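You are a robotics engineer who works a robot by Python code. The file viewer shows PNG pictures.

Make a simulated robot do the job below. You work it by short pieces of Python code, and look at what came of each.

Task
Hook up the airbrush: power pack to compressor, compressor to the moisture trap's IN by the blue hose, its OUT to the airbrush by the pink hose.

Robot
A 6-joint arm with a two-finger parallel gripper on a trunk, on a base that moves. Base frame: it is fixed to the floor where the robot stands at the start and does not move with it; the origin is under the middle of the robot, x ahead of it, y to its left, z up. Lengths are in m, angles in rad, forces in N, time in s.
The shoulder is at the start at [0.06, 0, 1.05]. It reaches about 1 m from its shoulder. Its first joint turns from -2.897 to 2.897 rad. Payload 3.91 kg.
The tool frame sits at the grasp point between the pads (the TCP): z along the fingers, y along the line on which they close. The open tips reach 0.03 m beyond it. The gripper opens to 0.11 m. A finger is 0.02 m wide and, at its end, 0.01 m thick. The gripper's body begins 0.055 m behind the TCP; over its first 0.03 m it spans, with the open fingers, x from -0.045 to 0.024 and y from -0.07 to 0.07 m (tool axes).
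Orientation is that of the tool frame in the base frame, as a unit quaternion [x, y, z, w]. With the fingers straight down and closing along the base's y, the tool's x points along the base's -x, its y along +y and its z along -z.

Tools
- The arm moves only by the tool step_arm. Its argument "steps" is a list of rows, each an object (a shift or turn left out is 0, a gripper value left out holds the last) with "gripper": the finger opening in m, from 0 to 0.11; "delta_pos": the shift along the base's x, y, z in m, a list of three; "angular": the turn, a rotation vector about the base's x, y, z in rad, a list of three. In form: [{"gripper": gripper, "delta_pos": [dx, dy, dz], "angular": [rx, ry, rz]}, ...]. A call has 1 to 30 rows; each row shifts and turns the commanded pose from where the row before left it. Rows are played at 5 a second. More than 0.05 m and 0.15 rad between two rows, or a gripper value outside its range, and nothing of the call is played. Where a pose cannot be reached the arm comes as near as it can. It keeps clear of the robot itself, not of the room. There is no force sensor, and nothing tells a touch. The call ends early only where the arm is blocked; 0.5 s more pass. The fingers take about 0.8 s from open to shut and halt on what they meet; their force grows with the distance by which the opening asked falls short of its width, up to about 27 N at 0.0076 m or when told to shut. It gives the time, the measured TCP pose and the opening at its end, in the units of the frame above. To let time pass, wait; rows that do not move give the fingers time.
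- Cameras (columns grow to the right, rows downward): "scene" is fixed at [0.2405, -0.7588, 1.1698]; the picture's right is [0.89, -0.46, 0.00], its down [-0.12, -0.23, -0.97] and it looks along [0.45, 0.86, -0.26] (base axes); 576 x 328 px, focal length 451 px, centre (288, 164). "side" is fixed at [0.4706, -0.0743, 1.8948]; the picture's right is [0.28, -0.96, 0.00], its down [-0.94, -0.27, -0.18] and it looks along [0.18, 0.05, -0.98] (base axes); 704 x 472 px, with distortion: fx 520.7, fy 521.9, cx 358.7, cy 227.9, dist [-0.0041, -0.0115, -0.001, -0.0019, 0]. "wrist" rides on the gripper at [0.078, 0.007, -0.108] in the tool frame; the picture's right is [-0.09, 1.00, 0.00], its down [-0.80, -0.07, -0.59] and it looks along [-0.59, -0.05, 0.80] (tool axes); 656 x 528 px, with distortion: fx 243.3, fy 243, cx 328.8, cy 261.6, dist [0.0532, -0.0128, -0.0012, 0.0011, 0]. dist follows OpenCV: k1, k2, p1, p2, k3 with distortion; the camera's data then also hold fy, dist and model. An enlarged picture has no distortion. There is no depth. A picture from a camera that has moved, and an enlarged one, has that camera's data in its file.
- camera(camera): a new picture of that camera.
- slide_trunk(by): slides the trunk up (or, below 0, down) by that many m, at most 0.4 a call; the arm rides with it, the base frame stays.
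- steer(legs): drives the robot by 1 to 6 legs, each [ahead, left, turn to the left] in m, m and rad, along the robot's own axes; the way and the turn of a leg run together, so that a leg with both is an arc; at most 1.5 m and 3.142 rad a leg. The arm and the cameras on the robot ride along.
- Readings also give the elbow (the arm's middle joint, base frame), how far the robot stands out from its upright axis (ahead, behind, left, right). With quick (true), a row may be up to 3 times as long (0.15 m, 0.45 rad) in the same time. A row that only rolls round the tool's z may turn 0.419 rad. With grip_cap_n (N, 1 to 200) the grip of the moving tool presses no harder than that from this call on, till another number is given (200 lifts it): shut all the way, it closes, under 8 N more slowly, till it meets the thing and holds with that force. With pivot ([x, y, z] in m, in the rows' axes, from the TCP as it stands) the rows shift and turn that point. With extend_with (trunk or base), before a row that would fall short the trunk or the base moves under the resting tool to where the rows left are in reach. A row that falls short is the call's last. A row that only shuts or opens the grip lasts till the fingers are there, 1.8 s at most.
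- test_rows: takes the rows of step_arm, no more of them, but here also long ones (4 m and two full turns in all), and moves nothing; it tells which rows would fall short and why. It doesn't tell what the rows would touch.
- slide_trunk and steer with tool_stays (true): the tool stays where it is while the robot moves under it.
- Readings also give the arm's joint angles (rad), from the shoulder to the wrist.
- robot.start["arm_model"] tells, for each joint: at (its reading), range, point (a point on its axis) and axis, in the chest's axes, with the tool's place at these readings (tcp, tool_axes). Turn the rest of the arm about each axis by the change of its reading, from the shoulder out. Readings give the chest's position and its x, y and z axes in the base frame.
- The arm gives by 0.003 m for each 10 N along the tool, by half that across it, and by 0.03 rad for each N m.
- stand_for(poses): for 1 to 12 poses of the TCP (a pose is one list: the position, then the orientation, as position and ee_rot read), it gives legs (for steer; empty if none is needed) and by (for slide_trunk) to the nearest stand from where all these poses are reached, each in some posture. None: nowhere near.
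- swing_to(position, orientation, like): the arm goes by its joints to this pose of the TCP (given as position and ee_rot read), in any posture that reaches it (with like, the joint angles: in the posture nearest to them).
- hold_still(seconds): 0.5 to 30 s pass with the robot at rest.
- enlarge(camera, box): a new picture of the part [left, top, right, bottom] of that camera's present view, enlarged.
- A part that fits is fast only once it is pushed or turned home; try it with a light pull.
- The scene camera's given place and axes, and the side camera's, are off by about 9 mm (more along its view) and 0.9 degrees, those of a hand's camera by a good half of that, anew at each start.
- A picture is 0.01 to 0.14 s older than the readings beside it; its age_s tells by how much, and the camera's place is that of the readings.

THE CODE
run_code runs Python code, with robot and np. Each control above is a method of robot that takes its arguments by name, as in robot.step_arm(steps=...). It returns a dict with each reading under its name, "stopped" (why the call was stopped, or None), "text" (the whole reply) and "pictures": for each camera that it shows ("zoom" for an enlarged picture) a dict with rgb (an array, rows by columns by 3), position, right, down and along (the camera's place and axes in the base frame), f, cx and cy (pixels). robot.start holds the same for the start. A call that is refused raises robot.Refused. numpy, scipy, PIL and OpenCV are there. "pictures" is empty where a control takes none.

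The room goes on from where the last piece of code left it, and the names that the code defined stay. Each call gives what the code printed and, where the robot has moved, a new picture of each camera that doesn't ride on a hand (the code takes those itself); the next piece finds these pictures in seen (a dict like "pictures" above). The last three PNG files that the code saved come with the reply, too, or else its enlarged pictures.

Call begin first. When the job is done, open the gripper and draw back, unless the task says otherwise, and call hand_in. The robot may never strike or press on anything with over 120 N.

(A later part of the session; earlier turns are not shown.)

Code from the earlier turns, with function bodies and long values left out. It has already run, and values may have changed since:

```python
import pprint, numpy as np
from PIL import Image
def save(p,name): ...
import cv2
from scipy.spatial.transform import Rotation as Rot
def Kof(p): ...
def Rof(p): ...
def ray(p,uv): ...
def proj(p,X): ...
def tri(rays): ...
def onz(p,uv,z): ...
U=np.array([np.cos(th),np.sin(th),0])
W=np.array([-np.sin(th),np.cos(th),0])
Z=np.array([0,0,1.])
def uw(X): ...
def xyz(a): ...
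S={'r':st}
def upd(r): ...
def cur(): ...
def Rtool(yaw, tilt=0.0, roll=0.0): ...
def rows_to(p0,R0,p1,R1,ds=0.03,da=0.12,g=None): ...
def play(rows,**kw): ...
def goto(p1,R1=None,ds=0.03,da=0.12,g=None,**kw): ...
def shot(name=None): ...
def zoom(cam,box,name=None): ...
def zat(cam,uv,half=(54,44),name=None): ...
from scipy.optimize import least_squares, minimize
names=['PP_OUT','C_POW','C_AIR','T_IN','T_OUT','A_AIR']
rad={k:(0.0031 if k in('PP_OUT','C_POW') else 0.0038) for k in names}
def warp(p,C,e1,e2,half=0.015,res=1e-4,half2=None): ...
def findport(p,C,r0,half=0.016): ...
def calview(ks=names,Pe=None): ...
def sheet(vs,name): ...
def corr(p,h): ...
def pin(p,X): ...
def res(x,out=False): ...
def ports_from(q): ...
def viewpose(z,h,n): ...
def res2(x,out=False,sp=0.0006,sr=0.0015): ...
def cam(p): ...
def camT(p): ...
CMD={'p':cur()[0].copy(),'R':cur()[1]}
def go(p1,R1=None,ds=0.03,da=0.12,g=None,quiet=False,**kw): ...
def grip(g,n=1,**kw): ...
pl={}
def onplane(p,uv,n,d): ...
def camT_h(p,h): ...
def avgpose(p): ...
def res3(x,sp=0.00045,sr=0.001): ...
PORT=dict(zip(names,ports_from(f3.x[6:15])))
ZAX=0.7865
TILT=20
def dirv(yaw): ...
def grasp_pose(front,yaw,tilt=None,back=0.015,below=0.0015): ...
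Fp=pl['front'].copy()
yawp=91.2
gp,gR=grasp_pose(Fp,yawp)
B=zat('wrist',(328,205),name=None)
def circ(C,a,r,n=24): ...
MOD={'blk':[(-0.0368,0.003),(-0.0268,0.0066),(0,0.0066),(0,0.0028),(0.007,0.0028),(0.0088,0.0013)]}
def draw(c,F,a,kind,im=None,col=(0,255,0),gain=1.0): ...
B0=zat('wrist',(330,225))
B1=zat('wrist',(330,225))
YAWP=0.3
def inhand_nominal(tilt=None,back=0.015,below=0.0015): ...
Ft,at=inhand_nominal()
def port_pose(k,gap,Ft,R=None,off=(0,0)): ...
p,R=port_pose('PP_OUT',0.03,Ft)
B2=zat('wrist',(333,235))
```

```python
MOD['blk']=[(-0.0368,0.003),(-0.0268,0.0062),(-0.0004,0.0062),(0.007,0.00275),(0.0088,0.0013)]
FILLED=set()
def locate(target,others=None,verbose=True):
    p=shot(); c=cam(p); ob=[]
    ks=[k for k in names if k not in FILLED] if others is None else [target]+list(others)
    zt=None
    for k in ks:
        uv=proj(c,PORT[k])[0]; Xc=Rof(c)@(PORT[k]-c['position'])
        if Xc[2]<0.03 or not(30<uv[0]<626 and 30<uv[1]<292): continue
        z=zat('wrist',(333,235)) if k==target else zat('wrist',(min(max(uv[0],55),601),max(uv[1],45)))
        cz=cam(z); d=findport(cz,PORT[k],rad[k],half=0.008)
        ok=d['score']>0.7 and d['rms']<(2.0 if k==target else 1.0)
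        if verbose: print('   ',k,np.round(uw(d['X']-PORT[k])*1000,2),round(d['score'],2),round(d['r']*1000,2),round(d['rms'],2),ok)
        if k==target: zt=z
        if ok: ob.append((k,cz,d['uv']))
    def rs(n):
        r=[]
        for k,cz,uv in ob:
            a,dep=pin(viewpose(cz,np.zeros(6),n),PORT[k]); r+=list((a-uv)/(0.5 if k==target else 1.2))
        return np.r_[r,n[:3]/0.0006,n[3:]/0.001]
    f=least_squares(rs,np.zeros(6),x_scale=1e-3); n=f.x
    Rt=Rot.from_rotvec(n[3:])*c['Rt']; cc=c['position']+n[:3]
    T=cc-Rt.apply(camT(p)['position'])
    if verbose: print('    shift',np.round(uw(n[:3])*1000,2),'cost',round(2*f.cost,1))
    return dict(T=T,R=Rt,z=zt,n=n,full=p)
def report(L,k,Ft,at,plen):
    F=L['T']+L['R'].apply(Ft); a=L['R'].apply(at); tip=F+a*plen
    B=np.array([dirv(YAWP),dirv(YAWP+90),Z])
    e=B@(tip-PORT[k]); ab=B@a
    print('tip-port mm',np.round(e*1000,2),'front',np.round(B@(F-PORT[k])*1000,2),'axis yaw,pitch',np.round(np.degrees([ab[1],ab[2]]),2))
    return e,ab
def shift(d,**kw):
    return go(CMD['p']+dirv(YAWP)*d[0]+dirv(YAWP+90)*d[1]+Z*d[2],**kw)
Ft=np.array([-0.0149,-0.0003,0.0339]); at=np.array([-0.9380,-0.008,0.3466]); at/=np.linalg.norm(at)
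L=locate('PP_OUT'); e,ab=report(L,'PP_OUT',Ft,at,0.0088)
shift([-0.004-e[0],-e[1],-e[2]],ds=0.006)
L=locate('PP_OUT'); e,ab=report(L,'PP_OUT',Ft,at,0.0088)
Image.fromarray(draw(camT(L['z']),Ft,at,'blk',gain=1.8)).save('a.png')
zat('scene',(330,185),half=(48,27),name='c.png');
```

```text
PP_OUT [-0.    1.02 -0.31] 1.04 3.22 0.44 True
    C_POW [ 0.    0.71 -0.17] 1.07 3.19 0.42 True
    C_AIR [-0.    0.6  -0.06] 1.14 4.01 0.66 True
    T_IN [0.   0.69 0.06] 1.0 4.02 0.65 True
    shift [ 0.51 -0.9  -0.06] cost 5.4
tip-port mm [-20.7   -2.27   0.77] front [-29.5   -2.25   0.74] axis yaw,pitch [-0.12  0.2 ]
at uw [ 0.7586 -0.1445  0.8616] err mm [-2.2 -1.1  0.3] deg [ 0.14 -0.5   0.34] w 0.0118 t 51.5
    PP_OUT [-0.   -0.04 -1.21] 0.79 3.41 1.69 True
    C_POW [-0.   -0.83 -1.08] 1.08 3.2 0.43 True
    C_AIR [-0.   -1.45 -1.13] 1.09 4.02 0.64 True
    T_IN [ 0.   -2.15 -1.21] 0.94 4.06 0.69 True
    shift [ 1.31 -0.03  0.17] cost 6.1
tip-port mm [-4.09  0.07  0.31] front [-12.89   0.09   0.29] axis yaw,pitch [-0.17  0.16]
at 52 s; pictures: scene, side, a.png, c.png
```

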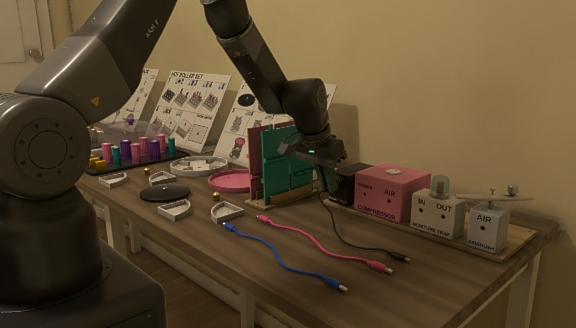

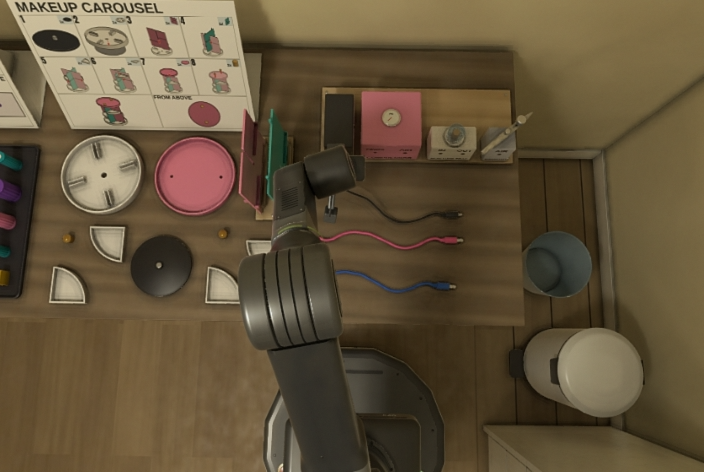

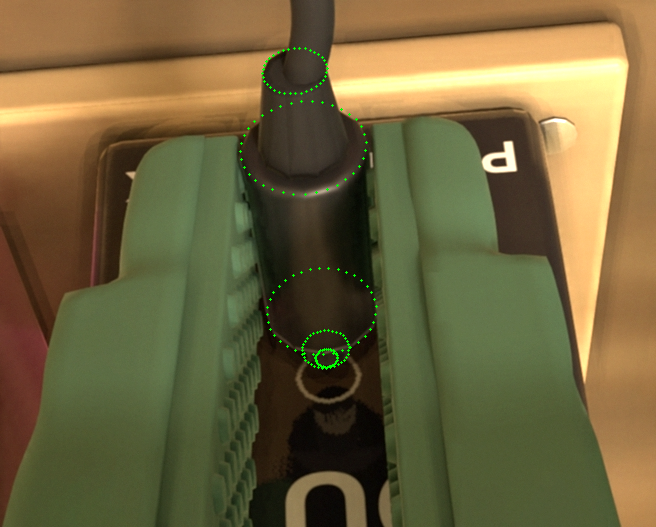

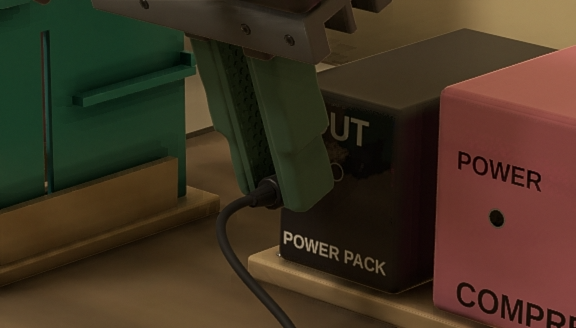

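```python
def loc2(k,others):
    p=shot(); c=cam(p); ob=[]
    for kk in others:
        uv=proj(c,PORT[kk])[0]
        if not(30<uv[0]<626 and 30<uv[1]<292): continue
        cz=cam(zat('wrist',(min(max(uv[0],55),601),max(uv[1],45)))); d=findport(cz,PORT[kk],rad[kk],half=0.011)
        if d['score']>0.7 and d['rms']<1.0: ob.append((kk,cz,d['uv']))
    def rs(n):
        r=[]
        for kk,cz,uv in ob:
            a,dep=pin(viewpose(cz,np.zeros(6),n),PORT[kk]); r+=list((a-uv)/1.0)
        return np.r_[r,n[:3]/0.0006,n[3:]/0.001]
    f=least_squares(rs,np.zeros(6),x_scale=1e-3); n=f.x
    Rt=Rot.from_rotvec(n[3:])*c['Rt']; T=c['position']+n[:3]-Rt.apply(camT(p)['position'])
    print('    used',[o[0] for o in ob],'shift',np.round(uw(n[:3])*1000,2),'cost',round(2*f.cost,1))
    return dict(T=T,R=Rt,z=zat('wrist',(333,235)),n=n,full=p)
shift([0.008,0,0],ds=0.002)
L=loc2('PP_OUT',['C_POW','C_AIR','T_IN']); e,ab=report(L,'PP_OUT',Ft,at,0.0088)
Image.fromarray(draw(camT(L['z']),Ft,at,'blk',gain=1.8)).save('a.png')
zat('scene',(330,185),half=(48,27),name='c.png');
```

```text
at uw [ 0.7668 -0.146   0.8626] err mm [-2.  -2.6  1.3] deg [ 0.16 -0.37  0.32] w 0.0118 t 52.6
    used ['C_POW', 'C_AIR', 'T_IN'] shift [ 0.52  0.22 -0.25] cost 1.4
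tip-port mm [ 2.7  -0.26  0.05] front [-6.1  -0.23  0.03] axis yaw,pitch [-0.25  0.08]
at 53 s; pictures: scene, side, a.png, c.png
```

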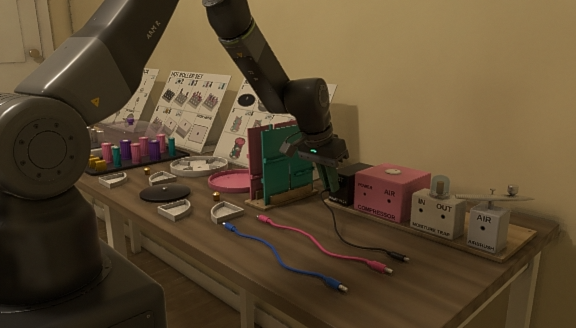

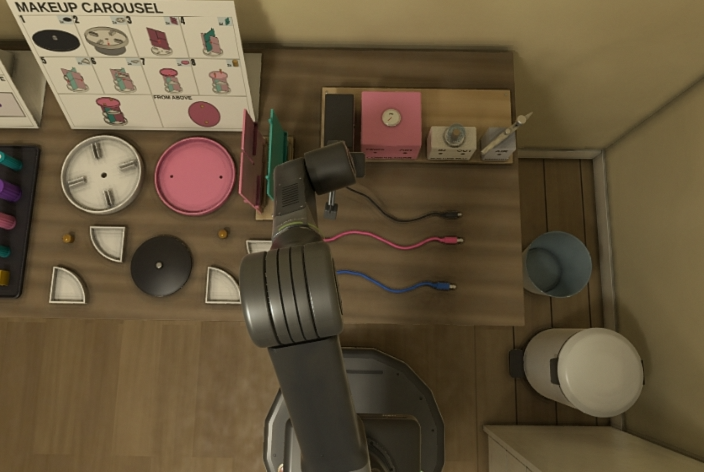

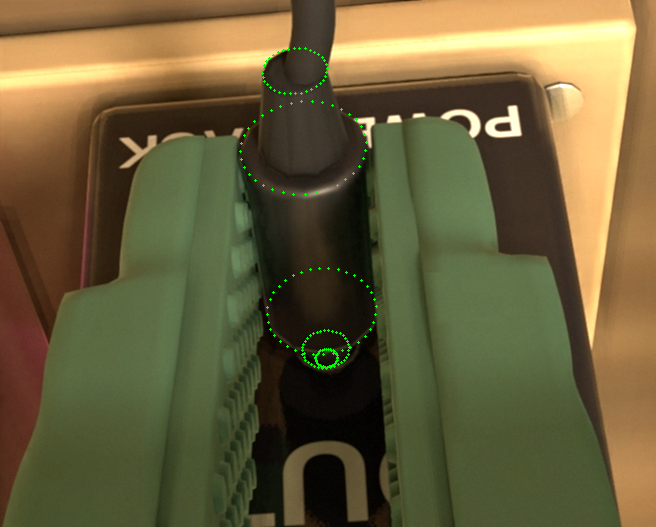

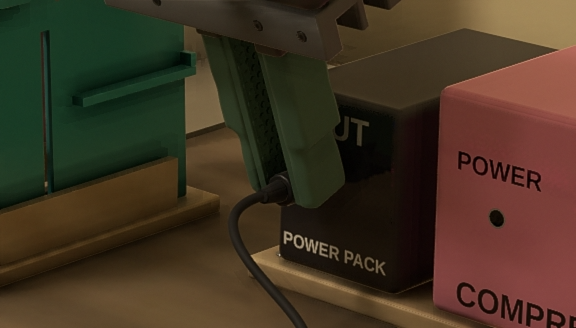

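```python
for i in range(3):
    shift([0.003,0,0],ds=0.0015)
    L=loc2('PP_OUT',['C_POW','C_AIR','T_IN']); e,ab=report(L,'PP_OUT',Ft,at,0.0088)
Image.fromarray(draw(camT(L['z']),Ft,at,'blk',gain=1.8)).save('a.png')
zat('scene',(330,185),half=(48,27),name='c.png');
```

```text
at uw [ 0.7676 -0.1462  0.8633] err mm [-4.1 -2.8  2. ] deg [ 0.17 -0.15  0.44] w 0.0118 t 53.3
    used ['C_POW', 'C_AIR'] shift [ 0.05  0.09 -0.32] cost 0.5
tip-port mm [ 4.11 -0.09  0.26] front [-4.69 -0.07  0.27] axis yaw,pitch [-0.09 -0.05]
at uw [ 0.7699 -0.1458  0.8627] err mm [-4.8 -2.4  1.4] deg [0.03 0.23 0.17] w 0.0118 t 54.1
    used ['C_POW', 'C_AIR'] shift [ 0.77  0.44 -0.02] cost 2.7
tip-port mm [ 5.48 -0.13  0.14] front [-3.32 -0.09  0.23] axis yaw,pitch [-0.29 -0.59]
at uw [ 0.7752 -0.146   0.8622] err mm [-2.6 -2.6  0.9] deg [0.12 0.2  0.32] w 0.0118 t 54.9
    used ['C_POW', 'C_AIR'] shift [-0.04 -0.46  0.48] cost 1.5
tip-port mm [ 9.8  -0.2   0.15] front [ 1.   -0.17  0.23] axis yaw,pitch [-0.18 -0.52]
at 55 s; pictures: scene, side, a.png, c.png
```

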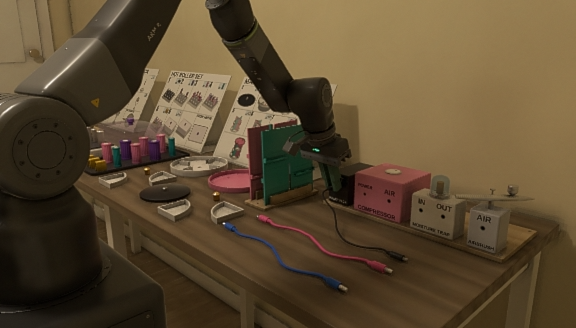

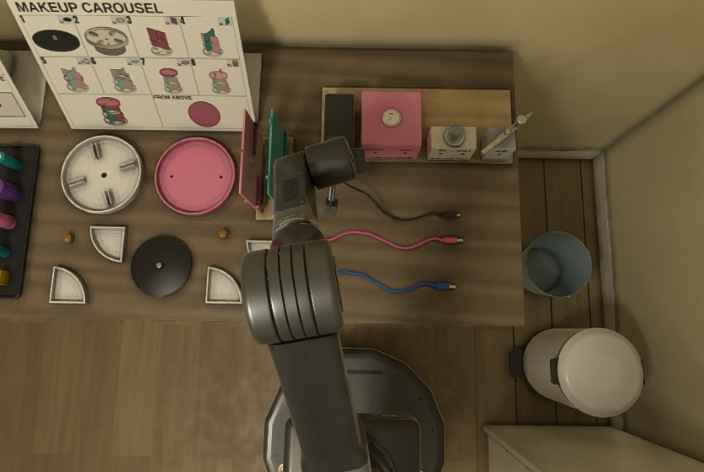

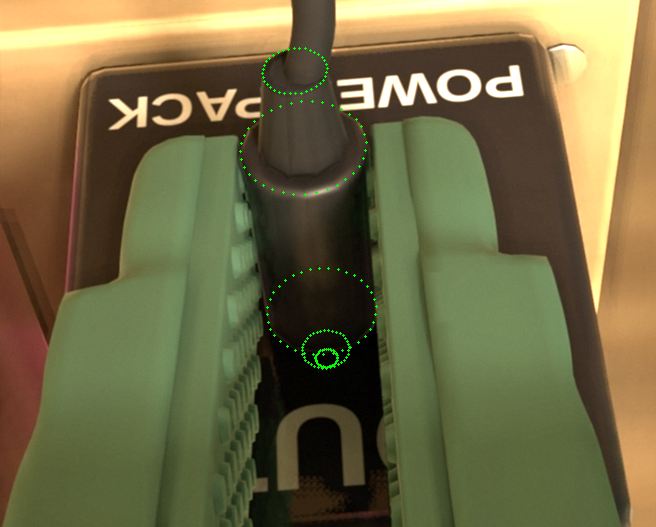

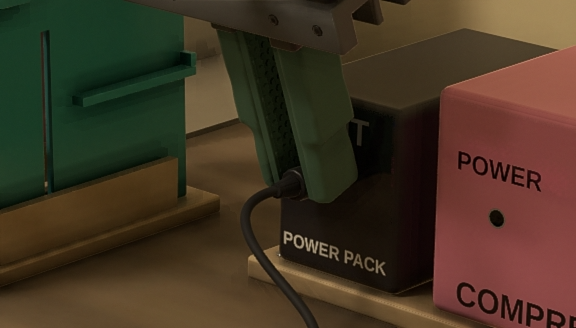

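```python
for d in (0.002,-0.0035,-0.002,0.0045):
    shift([d,0,0],ds=0.0015)
    L=loc2('PP_OUT',['C_POW','C_AIR','T_IN']); e,ab=report(L,'PP_OUT',Ft,at,0.0088)
Image.fromarray(draw(camT(L['z']),Ft,at,'blk',gain=1.8)).save('a.png')
```

```text
at uw [ 0.7753 -0.146   0.8622] err mm [-4.5 -2.7  0.9] deg [0.12 0.2  0.32] w 0.0118 t 55.4
    used ['C_POW', 'C_AIR'] shift [ 0.11 -0.44  0.49] cost 1.5
tip-port mm [ 9.98 -0.21  0.11] front [ 1.18 -0.17  0.2 ] axis yaw,pitch [-0.24 -0.54]
at uw [ 0.7752 -0.146   0.8621] err mm [-1.1 -2.6  0.8] deg [0.11 0.09 0.32] w 0.0118 t 56.2
    used ['C_POW', 'C_AIR'] shift [ 0.07 -0.56  0.27] cost 1.3
tip-port mm [10.17 -0.29 -0.19] front [ 1.37 -0.24 -0.14] axis yaw,pitch [-0.29 -0.31]
at uw [ 0.775  -0.1461  0.8619] err mm [ 0.8 -2.7  0.6] deg [ 0.08 -0.25  0.2 ] w 0.0118 t 56.8
    used ['C_POW', 'C_AIR'] shift [0.64 0.22 0.66] cost 3.1
tip-port mm [ 9.99 -0.29 -0.13] front [ 1.19 -0.26 -0.13] axis yaw,pitch [-0.2  -0.02]
at uw [ 0.7752 -0.146   0.8621] err mm [-3.6 -2.6  0.8] deg [0.03 0.23 0.17] w 0.0118 t 57.7
    used ['C_POW', 'C_AIR'] shift [-0.1  -0.23  0.7 ] cost 2.0
tip-port mm [10.18 -0.39 -0.12] front [ 1.38 -0.35 -0.06] axis yaw,pitch [-0.25 -0.39]
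at 58 s; pictures: scene, side, a.png
```

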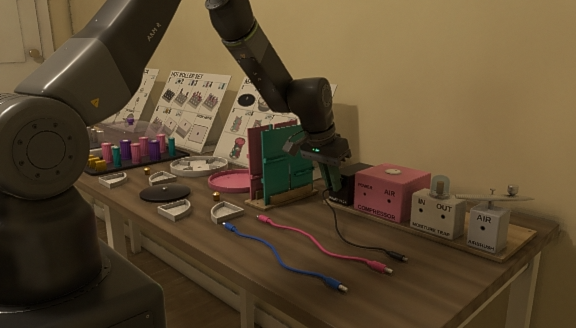

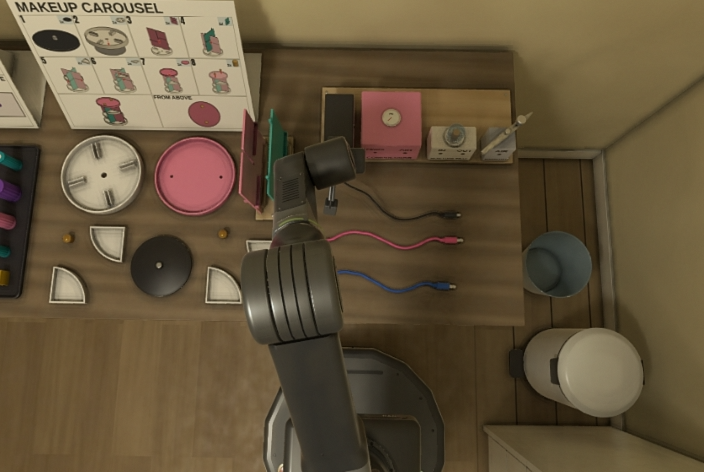

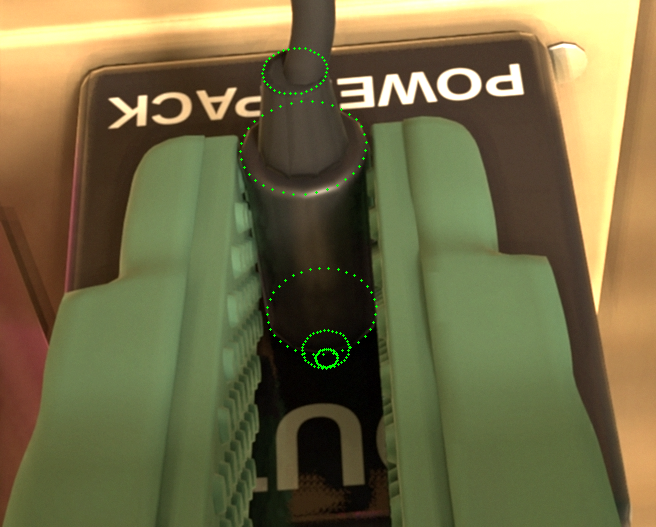

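```python
def release(back=0.0015,g=0.026,up=0.06):
    shift([-back,0,0])
    grip(g)
    go(CMD['p']-CMD['R'].apply([0,0,0.025]),ds=0.008)
    go(CMD['p']+Z*(up-0.025)-U*0.015,ds=0.02)
release()
go(xyz([0.70,-0.27,0.93]),Rtool(0,10),g=0.04)
V=shot('a.png')
zat('scene',(335,190),half=(48,27),name='b.png')
zs=zoom('side',[400,170,500,260],'c.png')
```

```text
at uw [ 0.7752 -0.146   0.862 ] err mm [-2.1 -2.6  0.7] deg [ 0.21 -0.04  0.33] w 0.0118 t 58.1
width 0.026
at uw [ 0.7682 -0.1446  0.8845] err mm [-0.5 -1.2 -0.3] deg [ 0.21 -0.04  0.33] w 0.026 t 60.5
at uw [ 0.753  -0.1456  0.9198] err mm [-0.7 -2.2  0. ] deg [ 0.1  -0.14  0.2 ] w 0.026 t 61.3
at uw [ 0.6992 -0.2725  0.9297] err mm [-0.8 -2.5 -0.3] deg [ 0.18 -0.56  0.19] w 0.0403 t 62.7
at 63 s; pictures: scene, side, a.png, b.png, c.png
```

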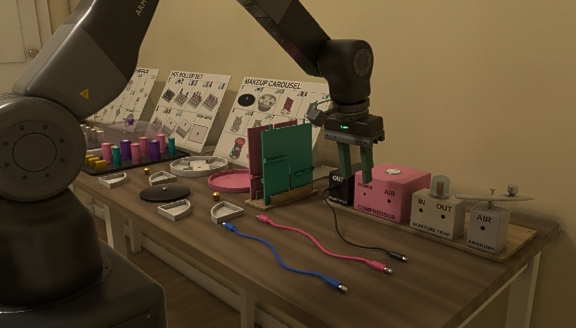

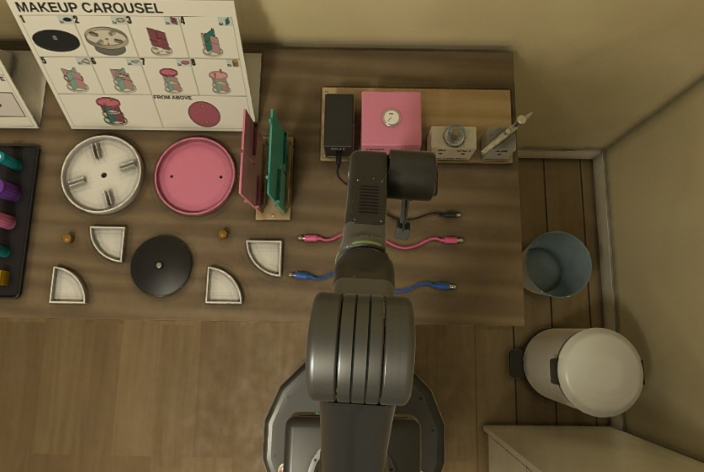

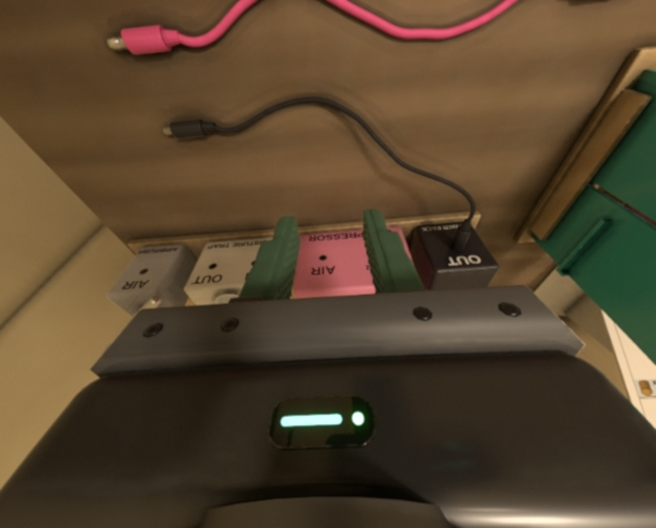

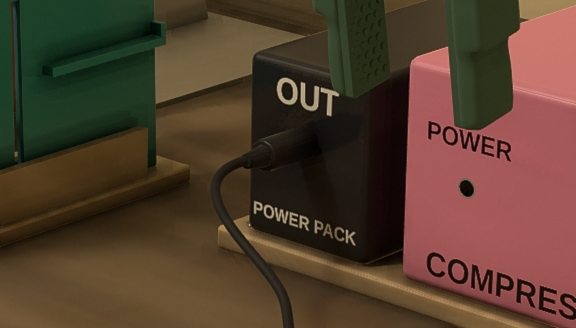

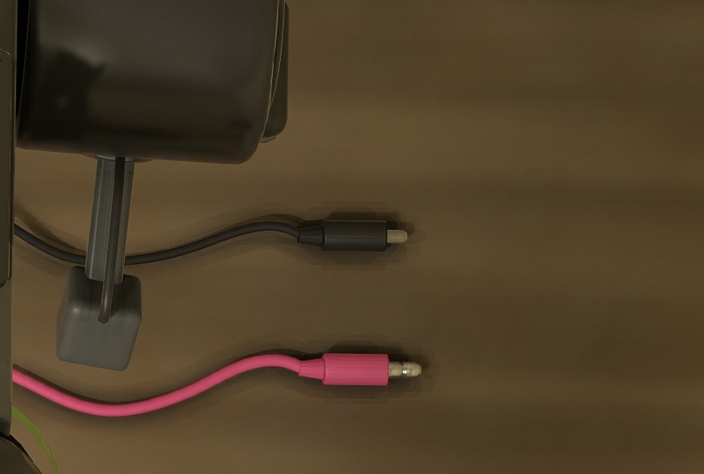

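```python
FILLED.add('PP_OUT')
Xb=onz(cam(V),(187,130),ZAX); print(uw(Xb))
go(Xb*[1,1,0]+U*0.03+Z*0.88,Rtool(0,5))
D1=zat('wrist',proj(cam(shot()),Xb)[0],name='a.png')
go(Xb*[1,1,0]-U*0.02+Z*0.855,Rtool(0,15))
D2=zat('wrist',proj(cam(shot()),Xb)[0],name='b.png')
```

```text
[ 0.6779 -0.3934  0.7865]
at uw [ 0.7068 -0.3945  0.8815] err mm [-1.1 -1.1  1.5] deg [-0.04 -0.43 -0.1 ] w 0.0403 t 64.2
at uw [ 0.6575 -0.3962  0.855 ] err mm [-0.4 -2.9  0. ] deg [-0.21 -0.4  -0.12] w 0.0403 t 65.1
at 65 s; pictures: scene, side, a.png, b.png
```

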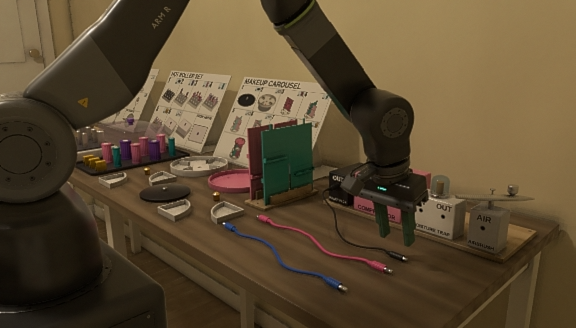

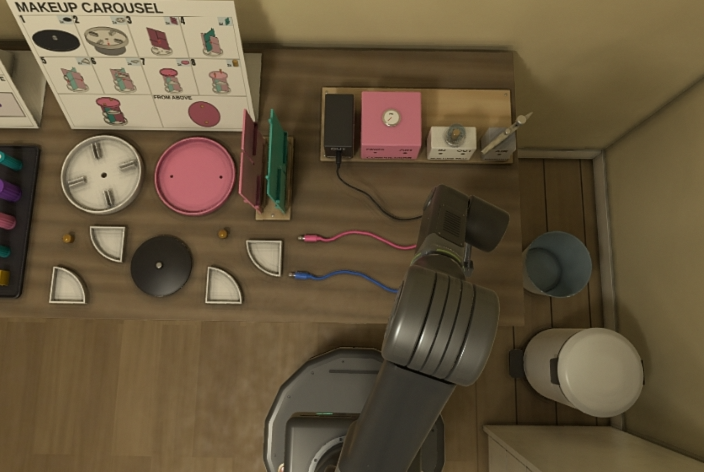

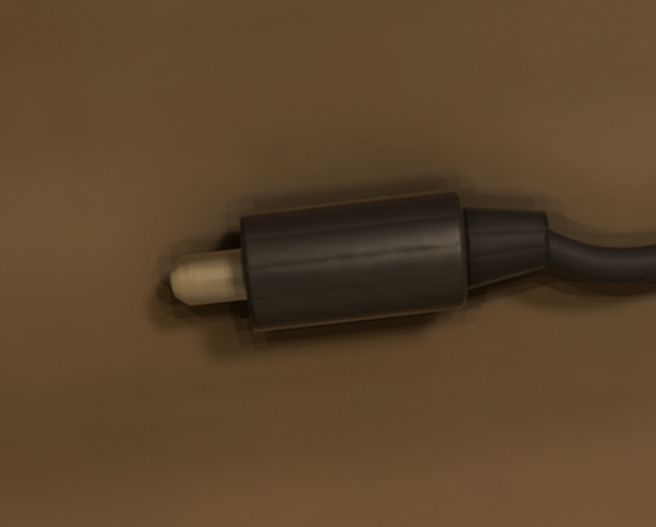

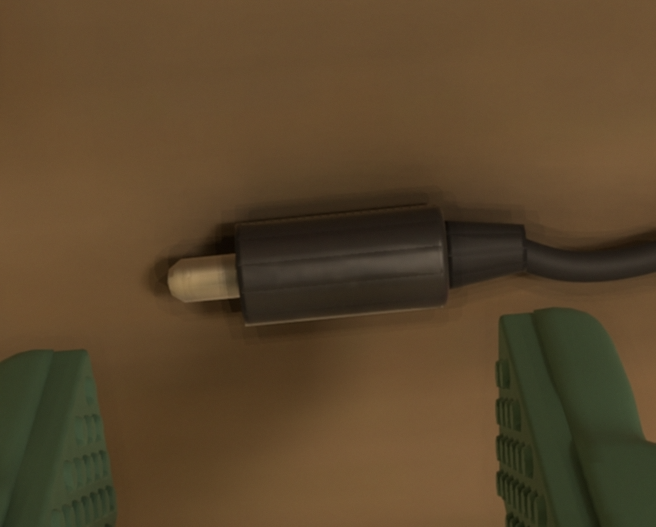

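```python
def plug_from(views,fronts,rears,z=None):
    z=ZAX if z is None else z
    cs=[cam(v) for v in views]
    if len(cs)>1:
        for n,pp_ in (('front',fronts),('rear',rears)):
            X,e=tri([ray(c,uv) for c,uv in zip(cs,pp_)]); print(n,'tri',uw(X),e)
    Fs=np.array([onz(c,uv,z) for c,uv in zip(cs,fronts)]); Rs=np.array([onz(c,uv,z) for c,uv in zip(cs,rears)])
    for a,b in zip(Fs,Rs):
        d=uw(a-b); print(uw(a),'len',round(np.linalg.norm(d),4),'yaw',round(np.degrees(np.arctan2(d[1],d[0])),1))
    d=uw((Fs-Rs).mean(0)); return Fs.mean(0),np.degrees(np.arctan2(d[1],d[0]))
Fp,yawp=plug_from([D1,D2],[(246,274),(239,275)],[(463,248),(445,256)])
CMD['p']=CMD['p']+xyz([-0.0007,-0.0020,0.0003]); CMD['R']=Rot.from_rotvec(xyz(np.radians([0.0,-0.3,0.0])))*CMD['R']
def pregrasp(Fp,yawp,kind,g=0.032,**kw):
    gp,gR=grasp_pose(Fp,yawp,**kw)
    t=robot.test_rows(steps=rows_to(CMD['p'],CMD['R'],gp+Z*0.05,gR,0.1,0.3))['text']; print(t)
    if 'every row' not in t: raise Exception('reach')
    go(gp+Z*0.05,gR,g=g)
    go(gp+Z*0.008,gR,ds=0.012)
    B=zat('wrist',(333,215)); c=cam(B); print('T err',uw(c['T']-(gp+Z*0.008))*1000,np.degrees(uw((c['Rt']*gR.inv()).as_rotvec())))
    Image.fromarray(draw(c,Fp,dirv(yawp),kind,gain=1.5)).save('a.png'); print(S['r']['joint angles'])
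    return gp,gR,B
gp,gR,B=pregrasp(Fp,yawp,'blk')
```

```text
front tri [ 0.6782 -0.4045  0.787 ] [0.0005, 0.0005]
rear tri [ 0.6777 -0.3782  0.7875] [0.0005, 0.0005]
[ 0.6784 -0.404   0.7865] len 0.0265 yaw -89.0
[ 0.6786 -0.405   0.7865] len 0.0264 yaw -89.5
every row is in reach
at uw [ 0.6785 -0.3804  0.864 ] err mm [ 0.4 -1.2  0.8] deg [ 0.01 -0.02  0.11] w 0.0322 t 68.1
at uw [ 0.6778 -0.3798  0.8219] err mm [-0.4 -0.6  0.7] deg [ 0.1   0.02 -0.06] w 0.0322 t 69.3
T err [ 0.3126 -0.2793  0.4023] [0.0552 0.0422 0.1796]
[0.122, 1.021, 0.0, 1.508, -0.595, 0.649, 1.916]
at 69 s; pictures: scene, side, a.png
```

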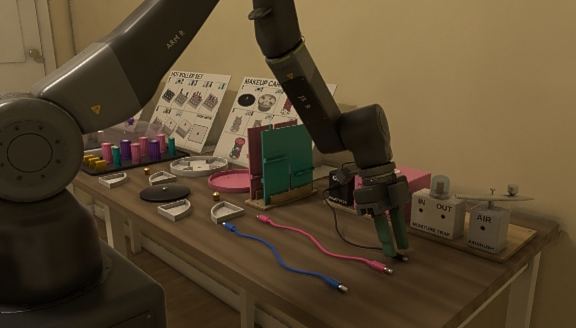

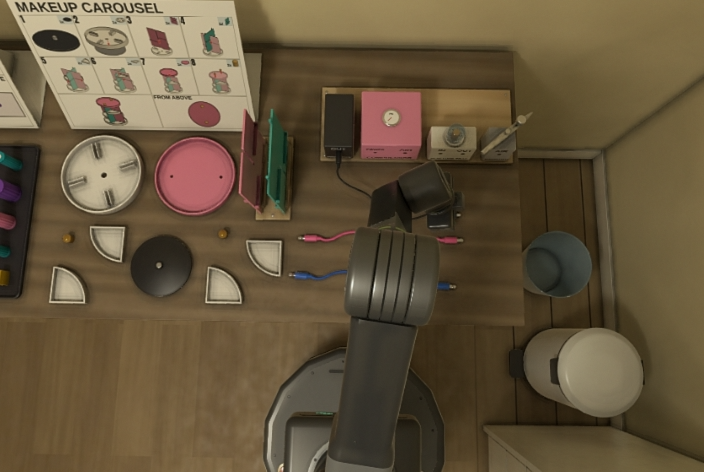

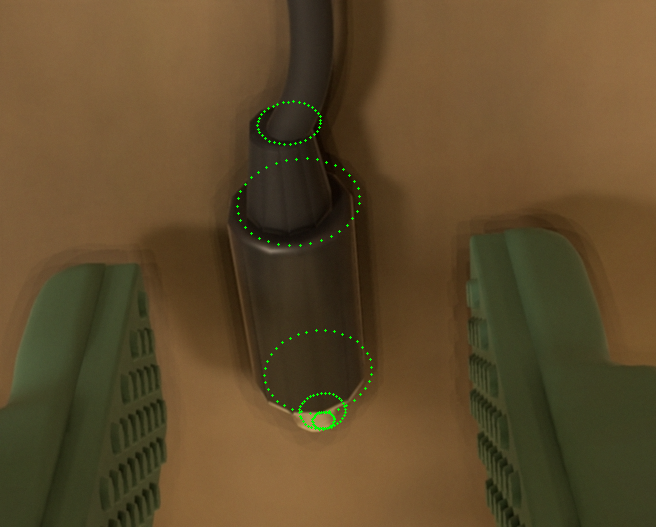

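```python
go(gp+xyz([-0.0008,0,-0.0002]),gR,ds=0.005)
grip(0.0)
B1=zat('wrist',(333,235)); c=cam(B1); print(c['Rt'].inv().apply(Fp-c['T']),c['Rt'].inv().apply(dirv(yawp)))
Image.fromarray(draw(camT(B1),Ft,at,'blk',gain=1.5)).save('a.png')
go(CMD['p']+Z*0.055+W*0.01,ds=0.012)
B2=zat('wrist',(333,235))
Image.fromarray(draw(camT(B2),Ft,at,'blk',gain=1.5)).save('b.png')
```

```text
at uw [ 0.6769 -0.3807  0.8134] err mm [-0.5 -1.5  0.4] deg [ 0.1   0.02 -0.06] w 0.0322 t 70.1
width 0.0127
[-0.0138  0.0015  0.0327] [-0.9401 -0.0025  0.3408]
at uw [ 0.677  -0.3704  0.869 ] err mm [-0.4 -1.1  1. ] deg [0.1  0.07 0.26] w 0.0127 t 72.4
at 72 s; pictures: scene, side, a.png, b.png
```

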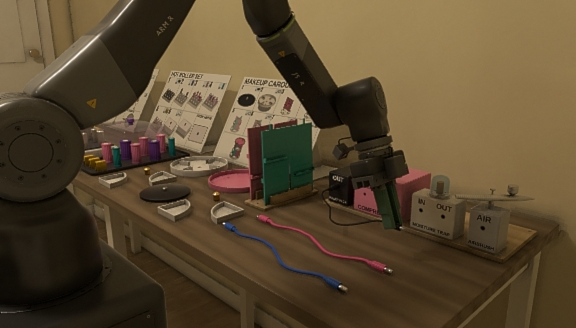

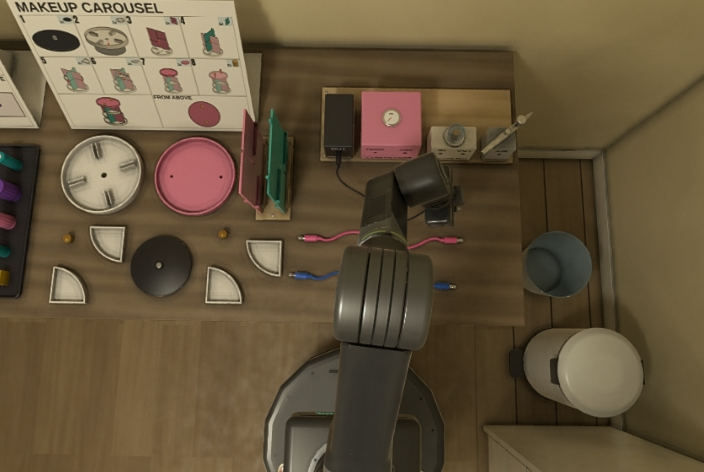

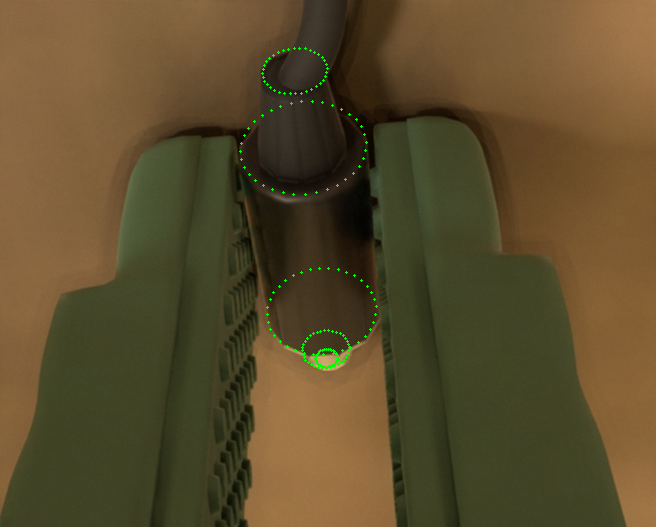

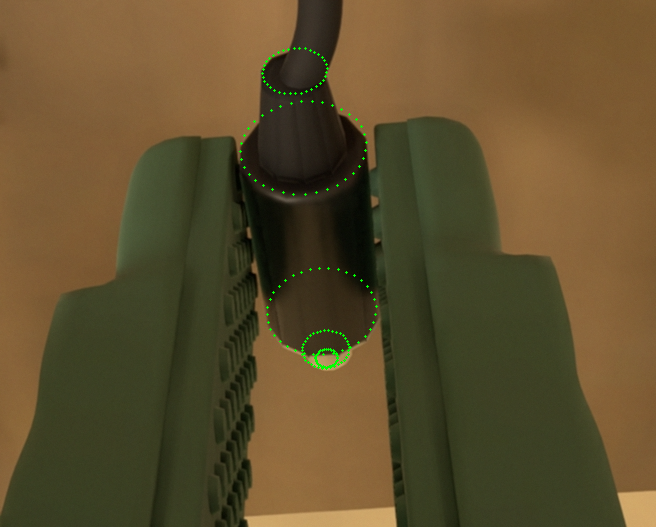

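```python
Ft=np.array([-0.0148,-0.0003,0.0335])
p,R=port_pose('C_POW',0.065,Ft)
go(p+W*-0.025,R,ds=0.01,da=0.08)
p,R=port_pose('C_POW',0.025,Ft)
go(p,R,ds=0.01)
L=locate('C_POW'); e,ab=report(L,'C_POW',Ft,at,0.0088)
shift([-0.005-e[0],-e[1],-e[2]],ds=0.006)
L=locate('C_POW'); e,ab=report(L,'C_POW',Ft,at,0.0088)
Image.fromarray(draw(camT(L['z']),Ft,at,'blk',gain=1.5)).save('a.png')
save(L['full'],'b.png')
zat('scene',(350,200),half=(72,41),name='c.png');
```

```text
at uw [ 0.7079 -0.2498  0.8626] err mm [-1.5 -1.2  0.8] deg [-0.19  0.15  0.02] w 0.0127 t 76.7
at uw [ 0.7484 -0.2257  0.8615] err mm [-0.9 -2.2 -0.3] deg [-0.03  0.13 -0.19] w 0.0127 t 78.2
    C_POW [-0.   -0.26 -0.5 ] 0.99 3.23 0.44 True
    C_AIR [ 0.   -0.42 -0.52] 0.97 4.08 0.65 True
    T_IN [-0.   -0.61 -0.55] 1.11 4.02 0.62 True
    T_OUT [-0.   -0.77 -0.62] 1.04 4.02 0.68 True
    shift [0.32 0.22 0.25] cost 0.8
tip-port mm [-16.7   -2.02   0.24] front [-25.5   -1.93   0.31] axis yaw,pitch [-0.56 -0.44]
at uw [ 0.7612 -0.2222  0.8614] err mm [ 0.2 -0.9 -0.1] deg [-0.03  0.13 -0.19] w 0.0127 t 79.1
    C_POW [-0.    0.46 -0.47] 0.81 3.35 2.18 False
    C_AIR [ 0.    0.58 -0.34] 0.98 4.06 0.63 True
    T_IN [-0.    0.76 -0.26] 1.12 3.98 0.63 True
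    T_OUT [-0.    0.81 -0.27] 1.06 4.01 0.63 True
    shift [-0.17 -0.44  0.4 ] cost 1.4
tip-port mm [-4.51  0.41 -0.39] front [-13.31   0.5   -0.31] axis yaw,pitch [-0.56 -0.52]
at 79 s; pictures: scene, side, a.png, b.png, c.png
```

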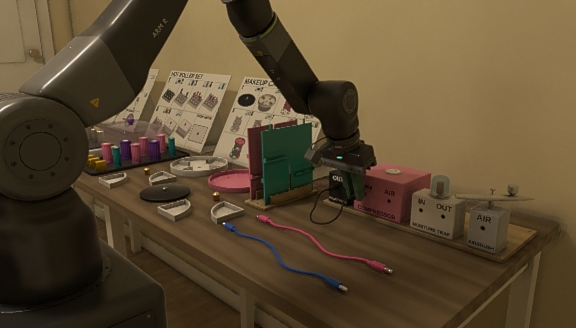

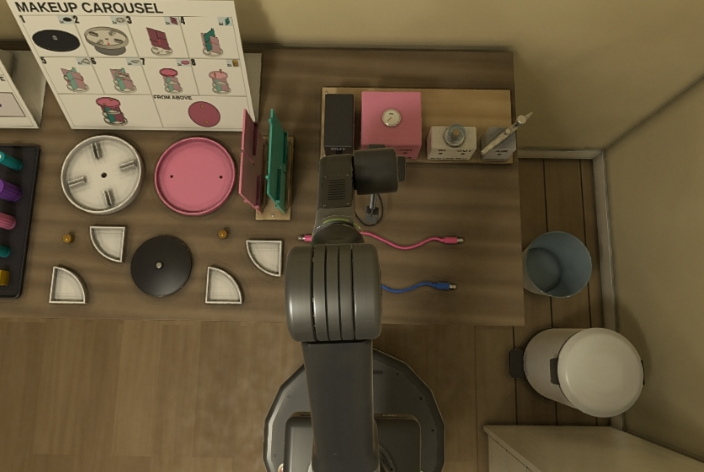

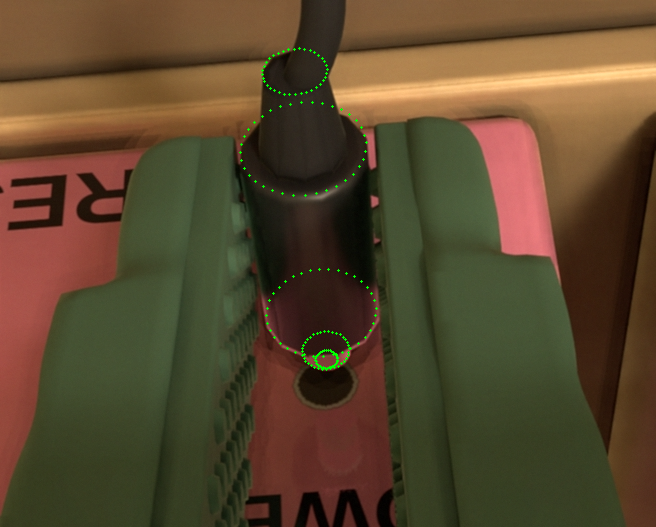

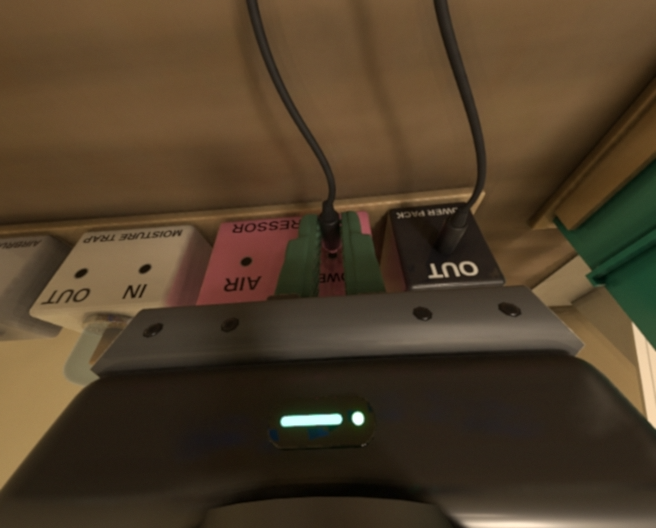

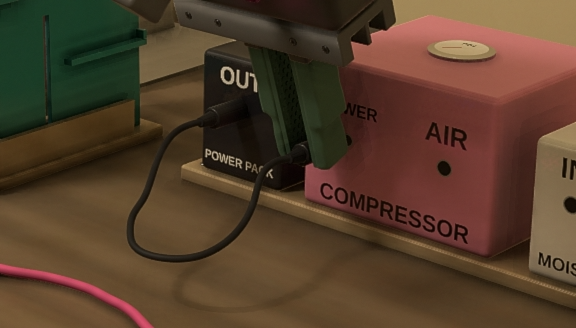

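```python
shift([0.002,-0.0004,0.0004],ds=0.002)
oth=['C_AIR','T_IN','T_OUT']
for d in (0.006,0.003,0.003,0.003):
    shift([d,0,0],ds=0.0015,quiet=True)
    L=loc2('C_POW',oth); e,ab=report(L,'C_POW',Ft,at,0.0088)
Image.fromarray(draw(camT(L['z']),Ft,at,'blk',gain=1.5)).save('a.png')
```

```text
at uw [ 0.7624 -0.2231  0.8616] err mm [-0.6 -1.3 -0.3] deg [-0.03  0.13 -0.19] w 0.0127 t 79.6
    used ['C_AIR', 'T_IN', 'T_OUT'] shift [-0.2  -0.64  0.03] cost 1.5
tip-port mm [ 2.25  0.02 -0.03] front [-6.55  0.1   0.09] axis yaw,pitch [-0.56 -0.75]
    used ['C_AIR', 'T_IN', 'T_OUT'] shift [ 0.18 -0.37  0.04] cost 0.7
tip-port mm [ 4.74 -0.07 -0.14] front [-4.06  0.02 -0.01] axis yaw,pitch [-0.58 -0.84]
    used ['C_AIR', 'T_IN', 'T_OUT'] shift [ 0.03 -0.16  0.  ] cost 1.7
tip-port mm [ 5.92 -0.06 -0.17] front [-2.88  0.02  0.01] axis yaw,pitch [-0.53 -1.16]
    used ['C_AIR', 'T_IN', 'T_OUT'] shift [ 1.23 -0.12 -0.48] cost 6.5
tip-port mm [8.4  0.15 0.1 ] front [-0.4   0.23  0.28] axis yaw,pitch [-0.55 -1.16]
at 84 s; pictures: scene, side, a.png
```

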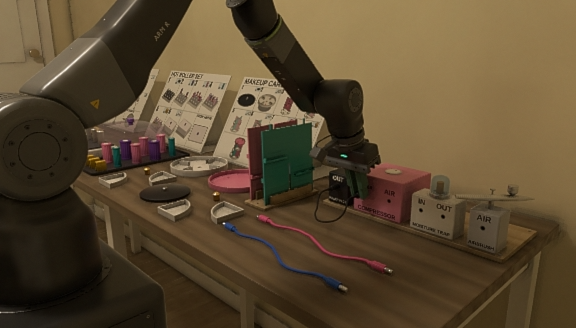

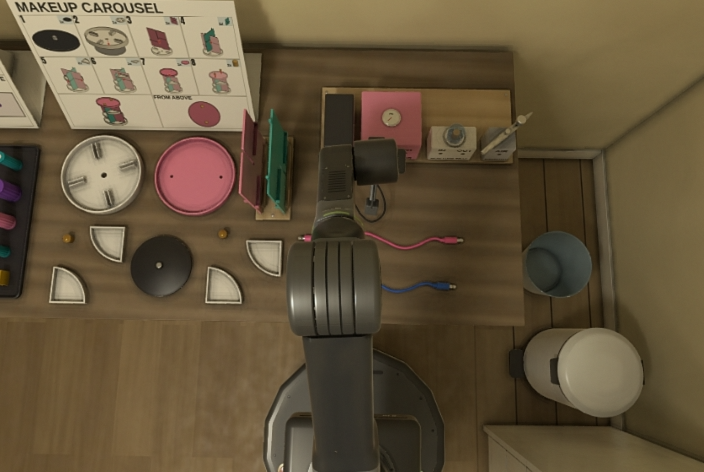

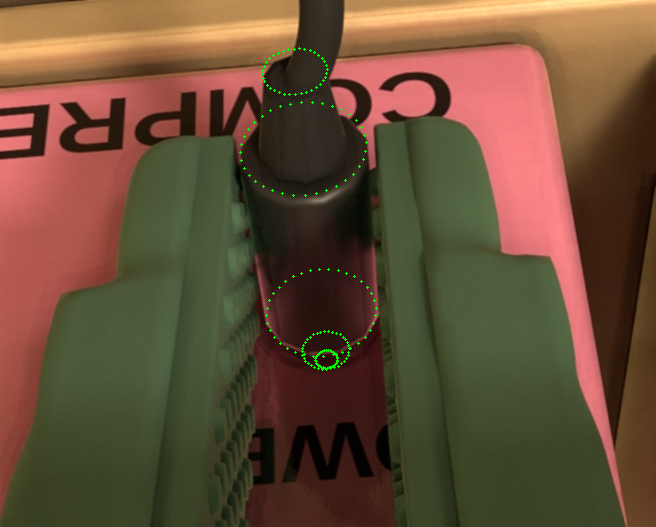

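```python
for d in (0.002,0.002,-0.0045,-0.002,0.0055):
    shift([d,0,0],ds=0.0015)
    L=loc2('C_POW',oth); e,ab=report(L,'C_POW',Ft,at,0.0088)
Image.fromarray(draw(camT(L['z']),Ft,at,'blk',gain=1.5)).save('a.png')
```

```text
at uw [ 0.7751 -0.2221  0.8621] err mm [-4.9 -0.4  0.2] deg [-0.15  0.96 -0.22] w 0.0127 t 84.2
    used ['C_AIR', 'T_IN', 'T_OUT'] shift [ 0.91 -0.45 -0.11] cost 3.9
tip-port mm [10.28  0.01 -0.14] front [1.49 0.11 0.04] axis yaw,pitch [-0.63 -1.18]
at uw [ 0.7752 -0.2221  0.8622] err mm [-6.8 -0.5  0.3] deg [-0.14  1.07 -0.22] w 0.0126 t 84.8
    used ['C_AIR', 'T_IN', 'T_OUT'] shift [ 0.37 -0.37  0.26] cost 1.3
tip-port mm [10.44 -0.14 -0.36] front [ 1.64 -0.04 -0.15] axis yaw,pitch [-0.6  -1.43]
at uw [ 0.775  -0.2222  0.862 ] err mm [-2.5 -0.5  0.1] deg [-0.2   0.63 -0.23] w 0.0126 t 85.6
    used ['C_AIR', 'T_IN', 'T_OUT'] shift [ 0.56 -0.61 -0.28] cost 3.0
tip-port mm [10.42 -0.05 -0.12] front [1.62 0.05 0.  ] axis yaw,pitch [-0.65 -0.78]
at uw [ 0.7749 -0.2222  0.8619] err mm [-0.6 -0.5 -0. ] deg [-0.14  0.37 -0.09] w 0.0126 t 86.3
    used ['C_AIR', 'T_IN', 'T_OUT'] shift [ 0.5  -0.71 -0.29] cost 3.1
tip-port mm [10.37 -0.03 -0.09] front [1.57 0.06 0.  ] axis yaw,pitch [-0.59 -0.59]
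at uw [ 0.7752 -0.2222  0.8622] err mm [-5.8 -0.6  0.3] deg [-0.17  0.96 -0.11] w 0.0126 t 87.3
    used ['C_AIR', 'T_IN', 'T_OUT'] shift [ 0.72 -0.23  0.27] cost 2.4
tip-port mm [10.17 -0.01  0.01] front [1.37 0.07 0.21] axis yaw,pitch [-0.53 -1.25]
at 87 s; pictures: scene, side, a.png
```

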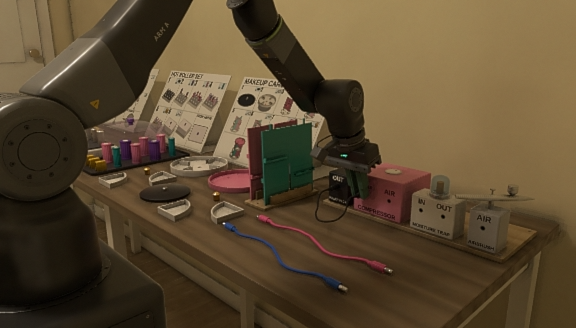

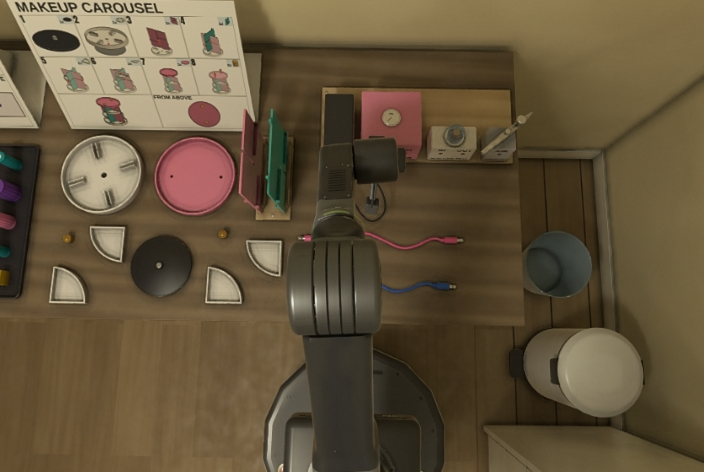

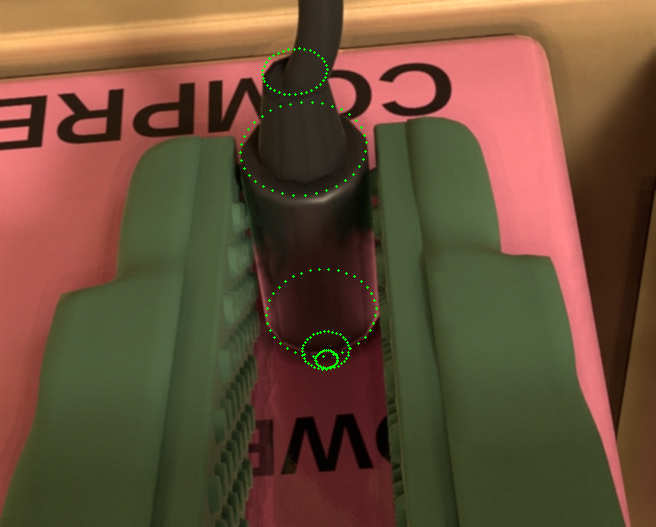

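```python
for d in (-0.0072,0.0055):
    shift([d,0,0],ds=0.002)
    L=loc2('C_POW',oth); e,ab=report(L,'C_POW',Ft,at,0.0088)
release(back=0.003)
FILLED.add('C_POW')
Xb=xyz([0.542,-0.069,ZAX])
go(xyz([0.66,-0.20,0.93]),Rtool(0,10),g=0.04)
zat('scene',(355,197),half=(60,34),name='c.png')
go(Xb*[1,1,0]+U*0.03+Z*0.885,Rtool(0,5))
V=shot(); D1=zat('wrist',proj(cam(V),Xb)[0],name='a.png')
go(Xb*[1,1,0]-U*0.02+Z*0.86,Rtool(0,15))
V=shot(); D2=zat('wrist',proj(cam(V),Xb)[0],name='b.png')
```

```text
at uw [ 0.7748 -0.2222  0.8618] err mm [ 0.9 -0.5 -0.1] deg [-0.17  0.15 -0.09] w 0.0126 t 88.3
    used ['C_AIR', 'T_IN', 'T_OUT'] shift [ 0.62 -0.54  0.05] cost 2.5
tip-port mm [10.46 -0.11 -0.13] front [ 1.66 -0.02 -0.06] axis yaw,pitch [-0.58 -0.42]
at uw [ 0.775  -0.2222  0.862 ] err mm [-4.3 -0.5  0.1] deg [-0.22  0.63 -0.12] w 0.0126 t 89.1
    used ['C_AIR', 'T_IN', 'T_OUT'] shift [ 0.21 -0.09  0.41] cost 0.7
tip-port mm [10.27 -0.09 -0.1 ] front [ 1.47 -0.    0.05] axis yaw,pitch [-0.56 -0.99]
at uw [ 0.7749 -0.2222  0.8619] err mm [-1.4 -0.5 -0. ] deg [-0.14  0.37 -0.09] w 0.0126 t 89.6
width 0.0254
at uw [ 0.7675 -0.2224  0.8872] err mm [-0.3 -0.7  1.8] deg [0.2  0.08 0.45] w 0.0254 t 91.8
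at uw [ 0.7521 -0.2234  0.9205] err mm [-0.7 -1.7  0.1] deg [0.2  0.08 0.45] w 0.0254 t 92.6
at uw [ 0.659  -0.2009  0.93  ] err mm [-1.  -0.9  0. ] deg [-0.13 -0.17  0.28] w 0.0405 t 93.9
at uw [ 0.5715 -0.0693  0.886 ] err mm [-0.5 -0.3  1. ] deg [-0.11 -0.07  0.01] w 0.0405 t 95.7
at uw [ 0.5299 -0.0704  0.8631] err mm [ 7.9 -1.4  3.1] deg [-0.19  1.46 -0.14] w 0.0405 t 97.3
at 97 s; pictures: scene, side, c.png, a.png, b.png
```

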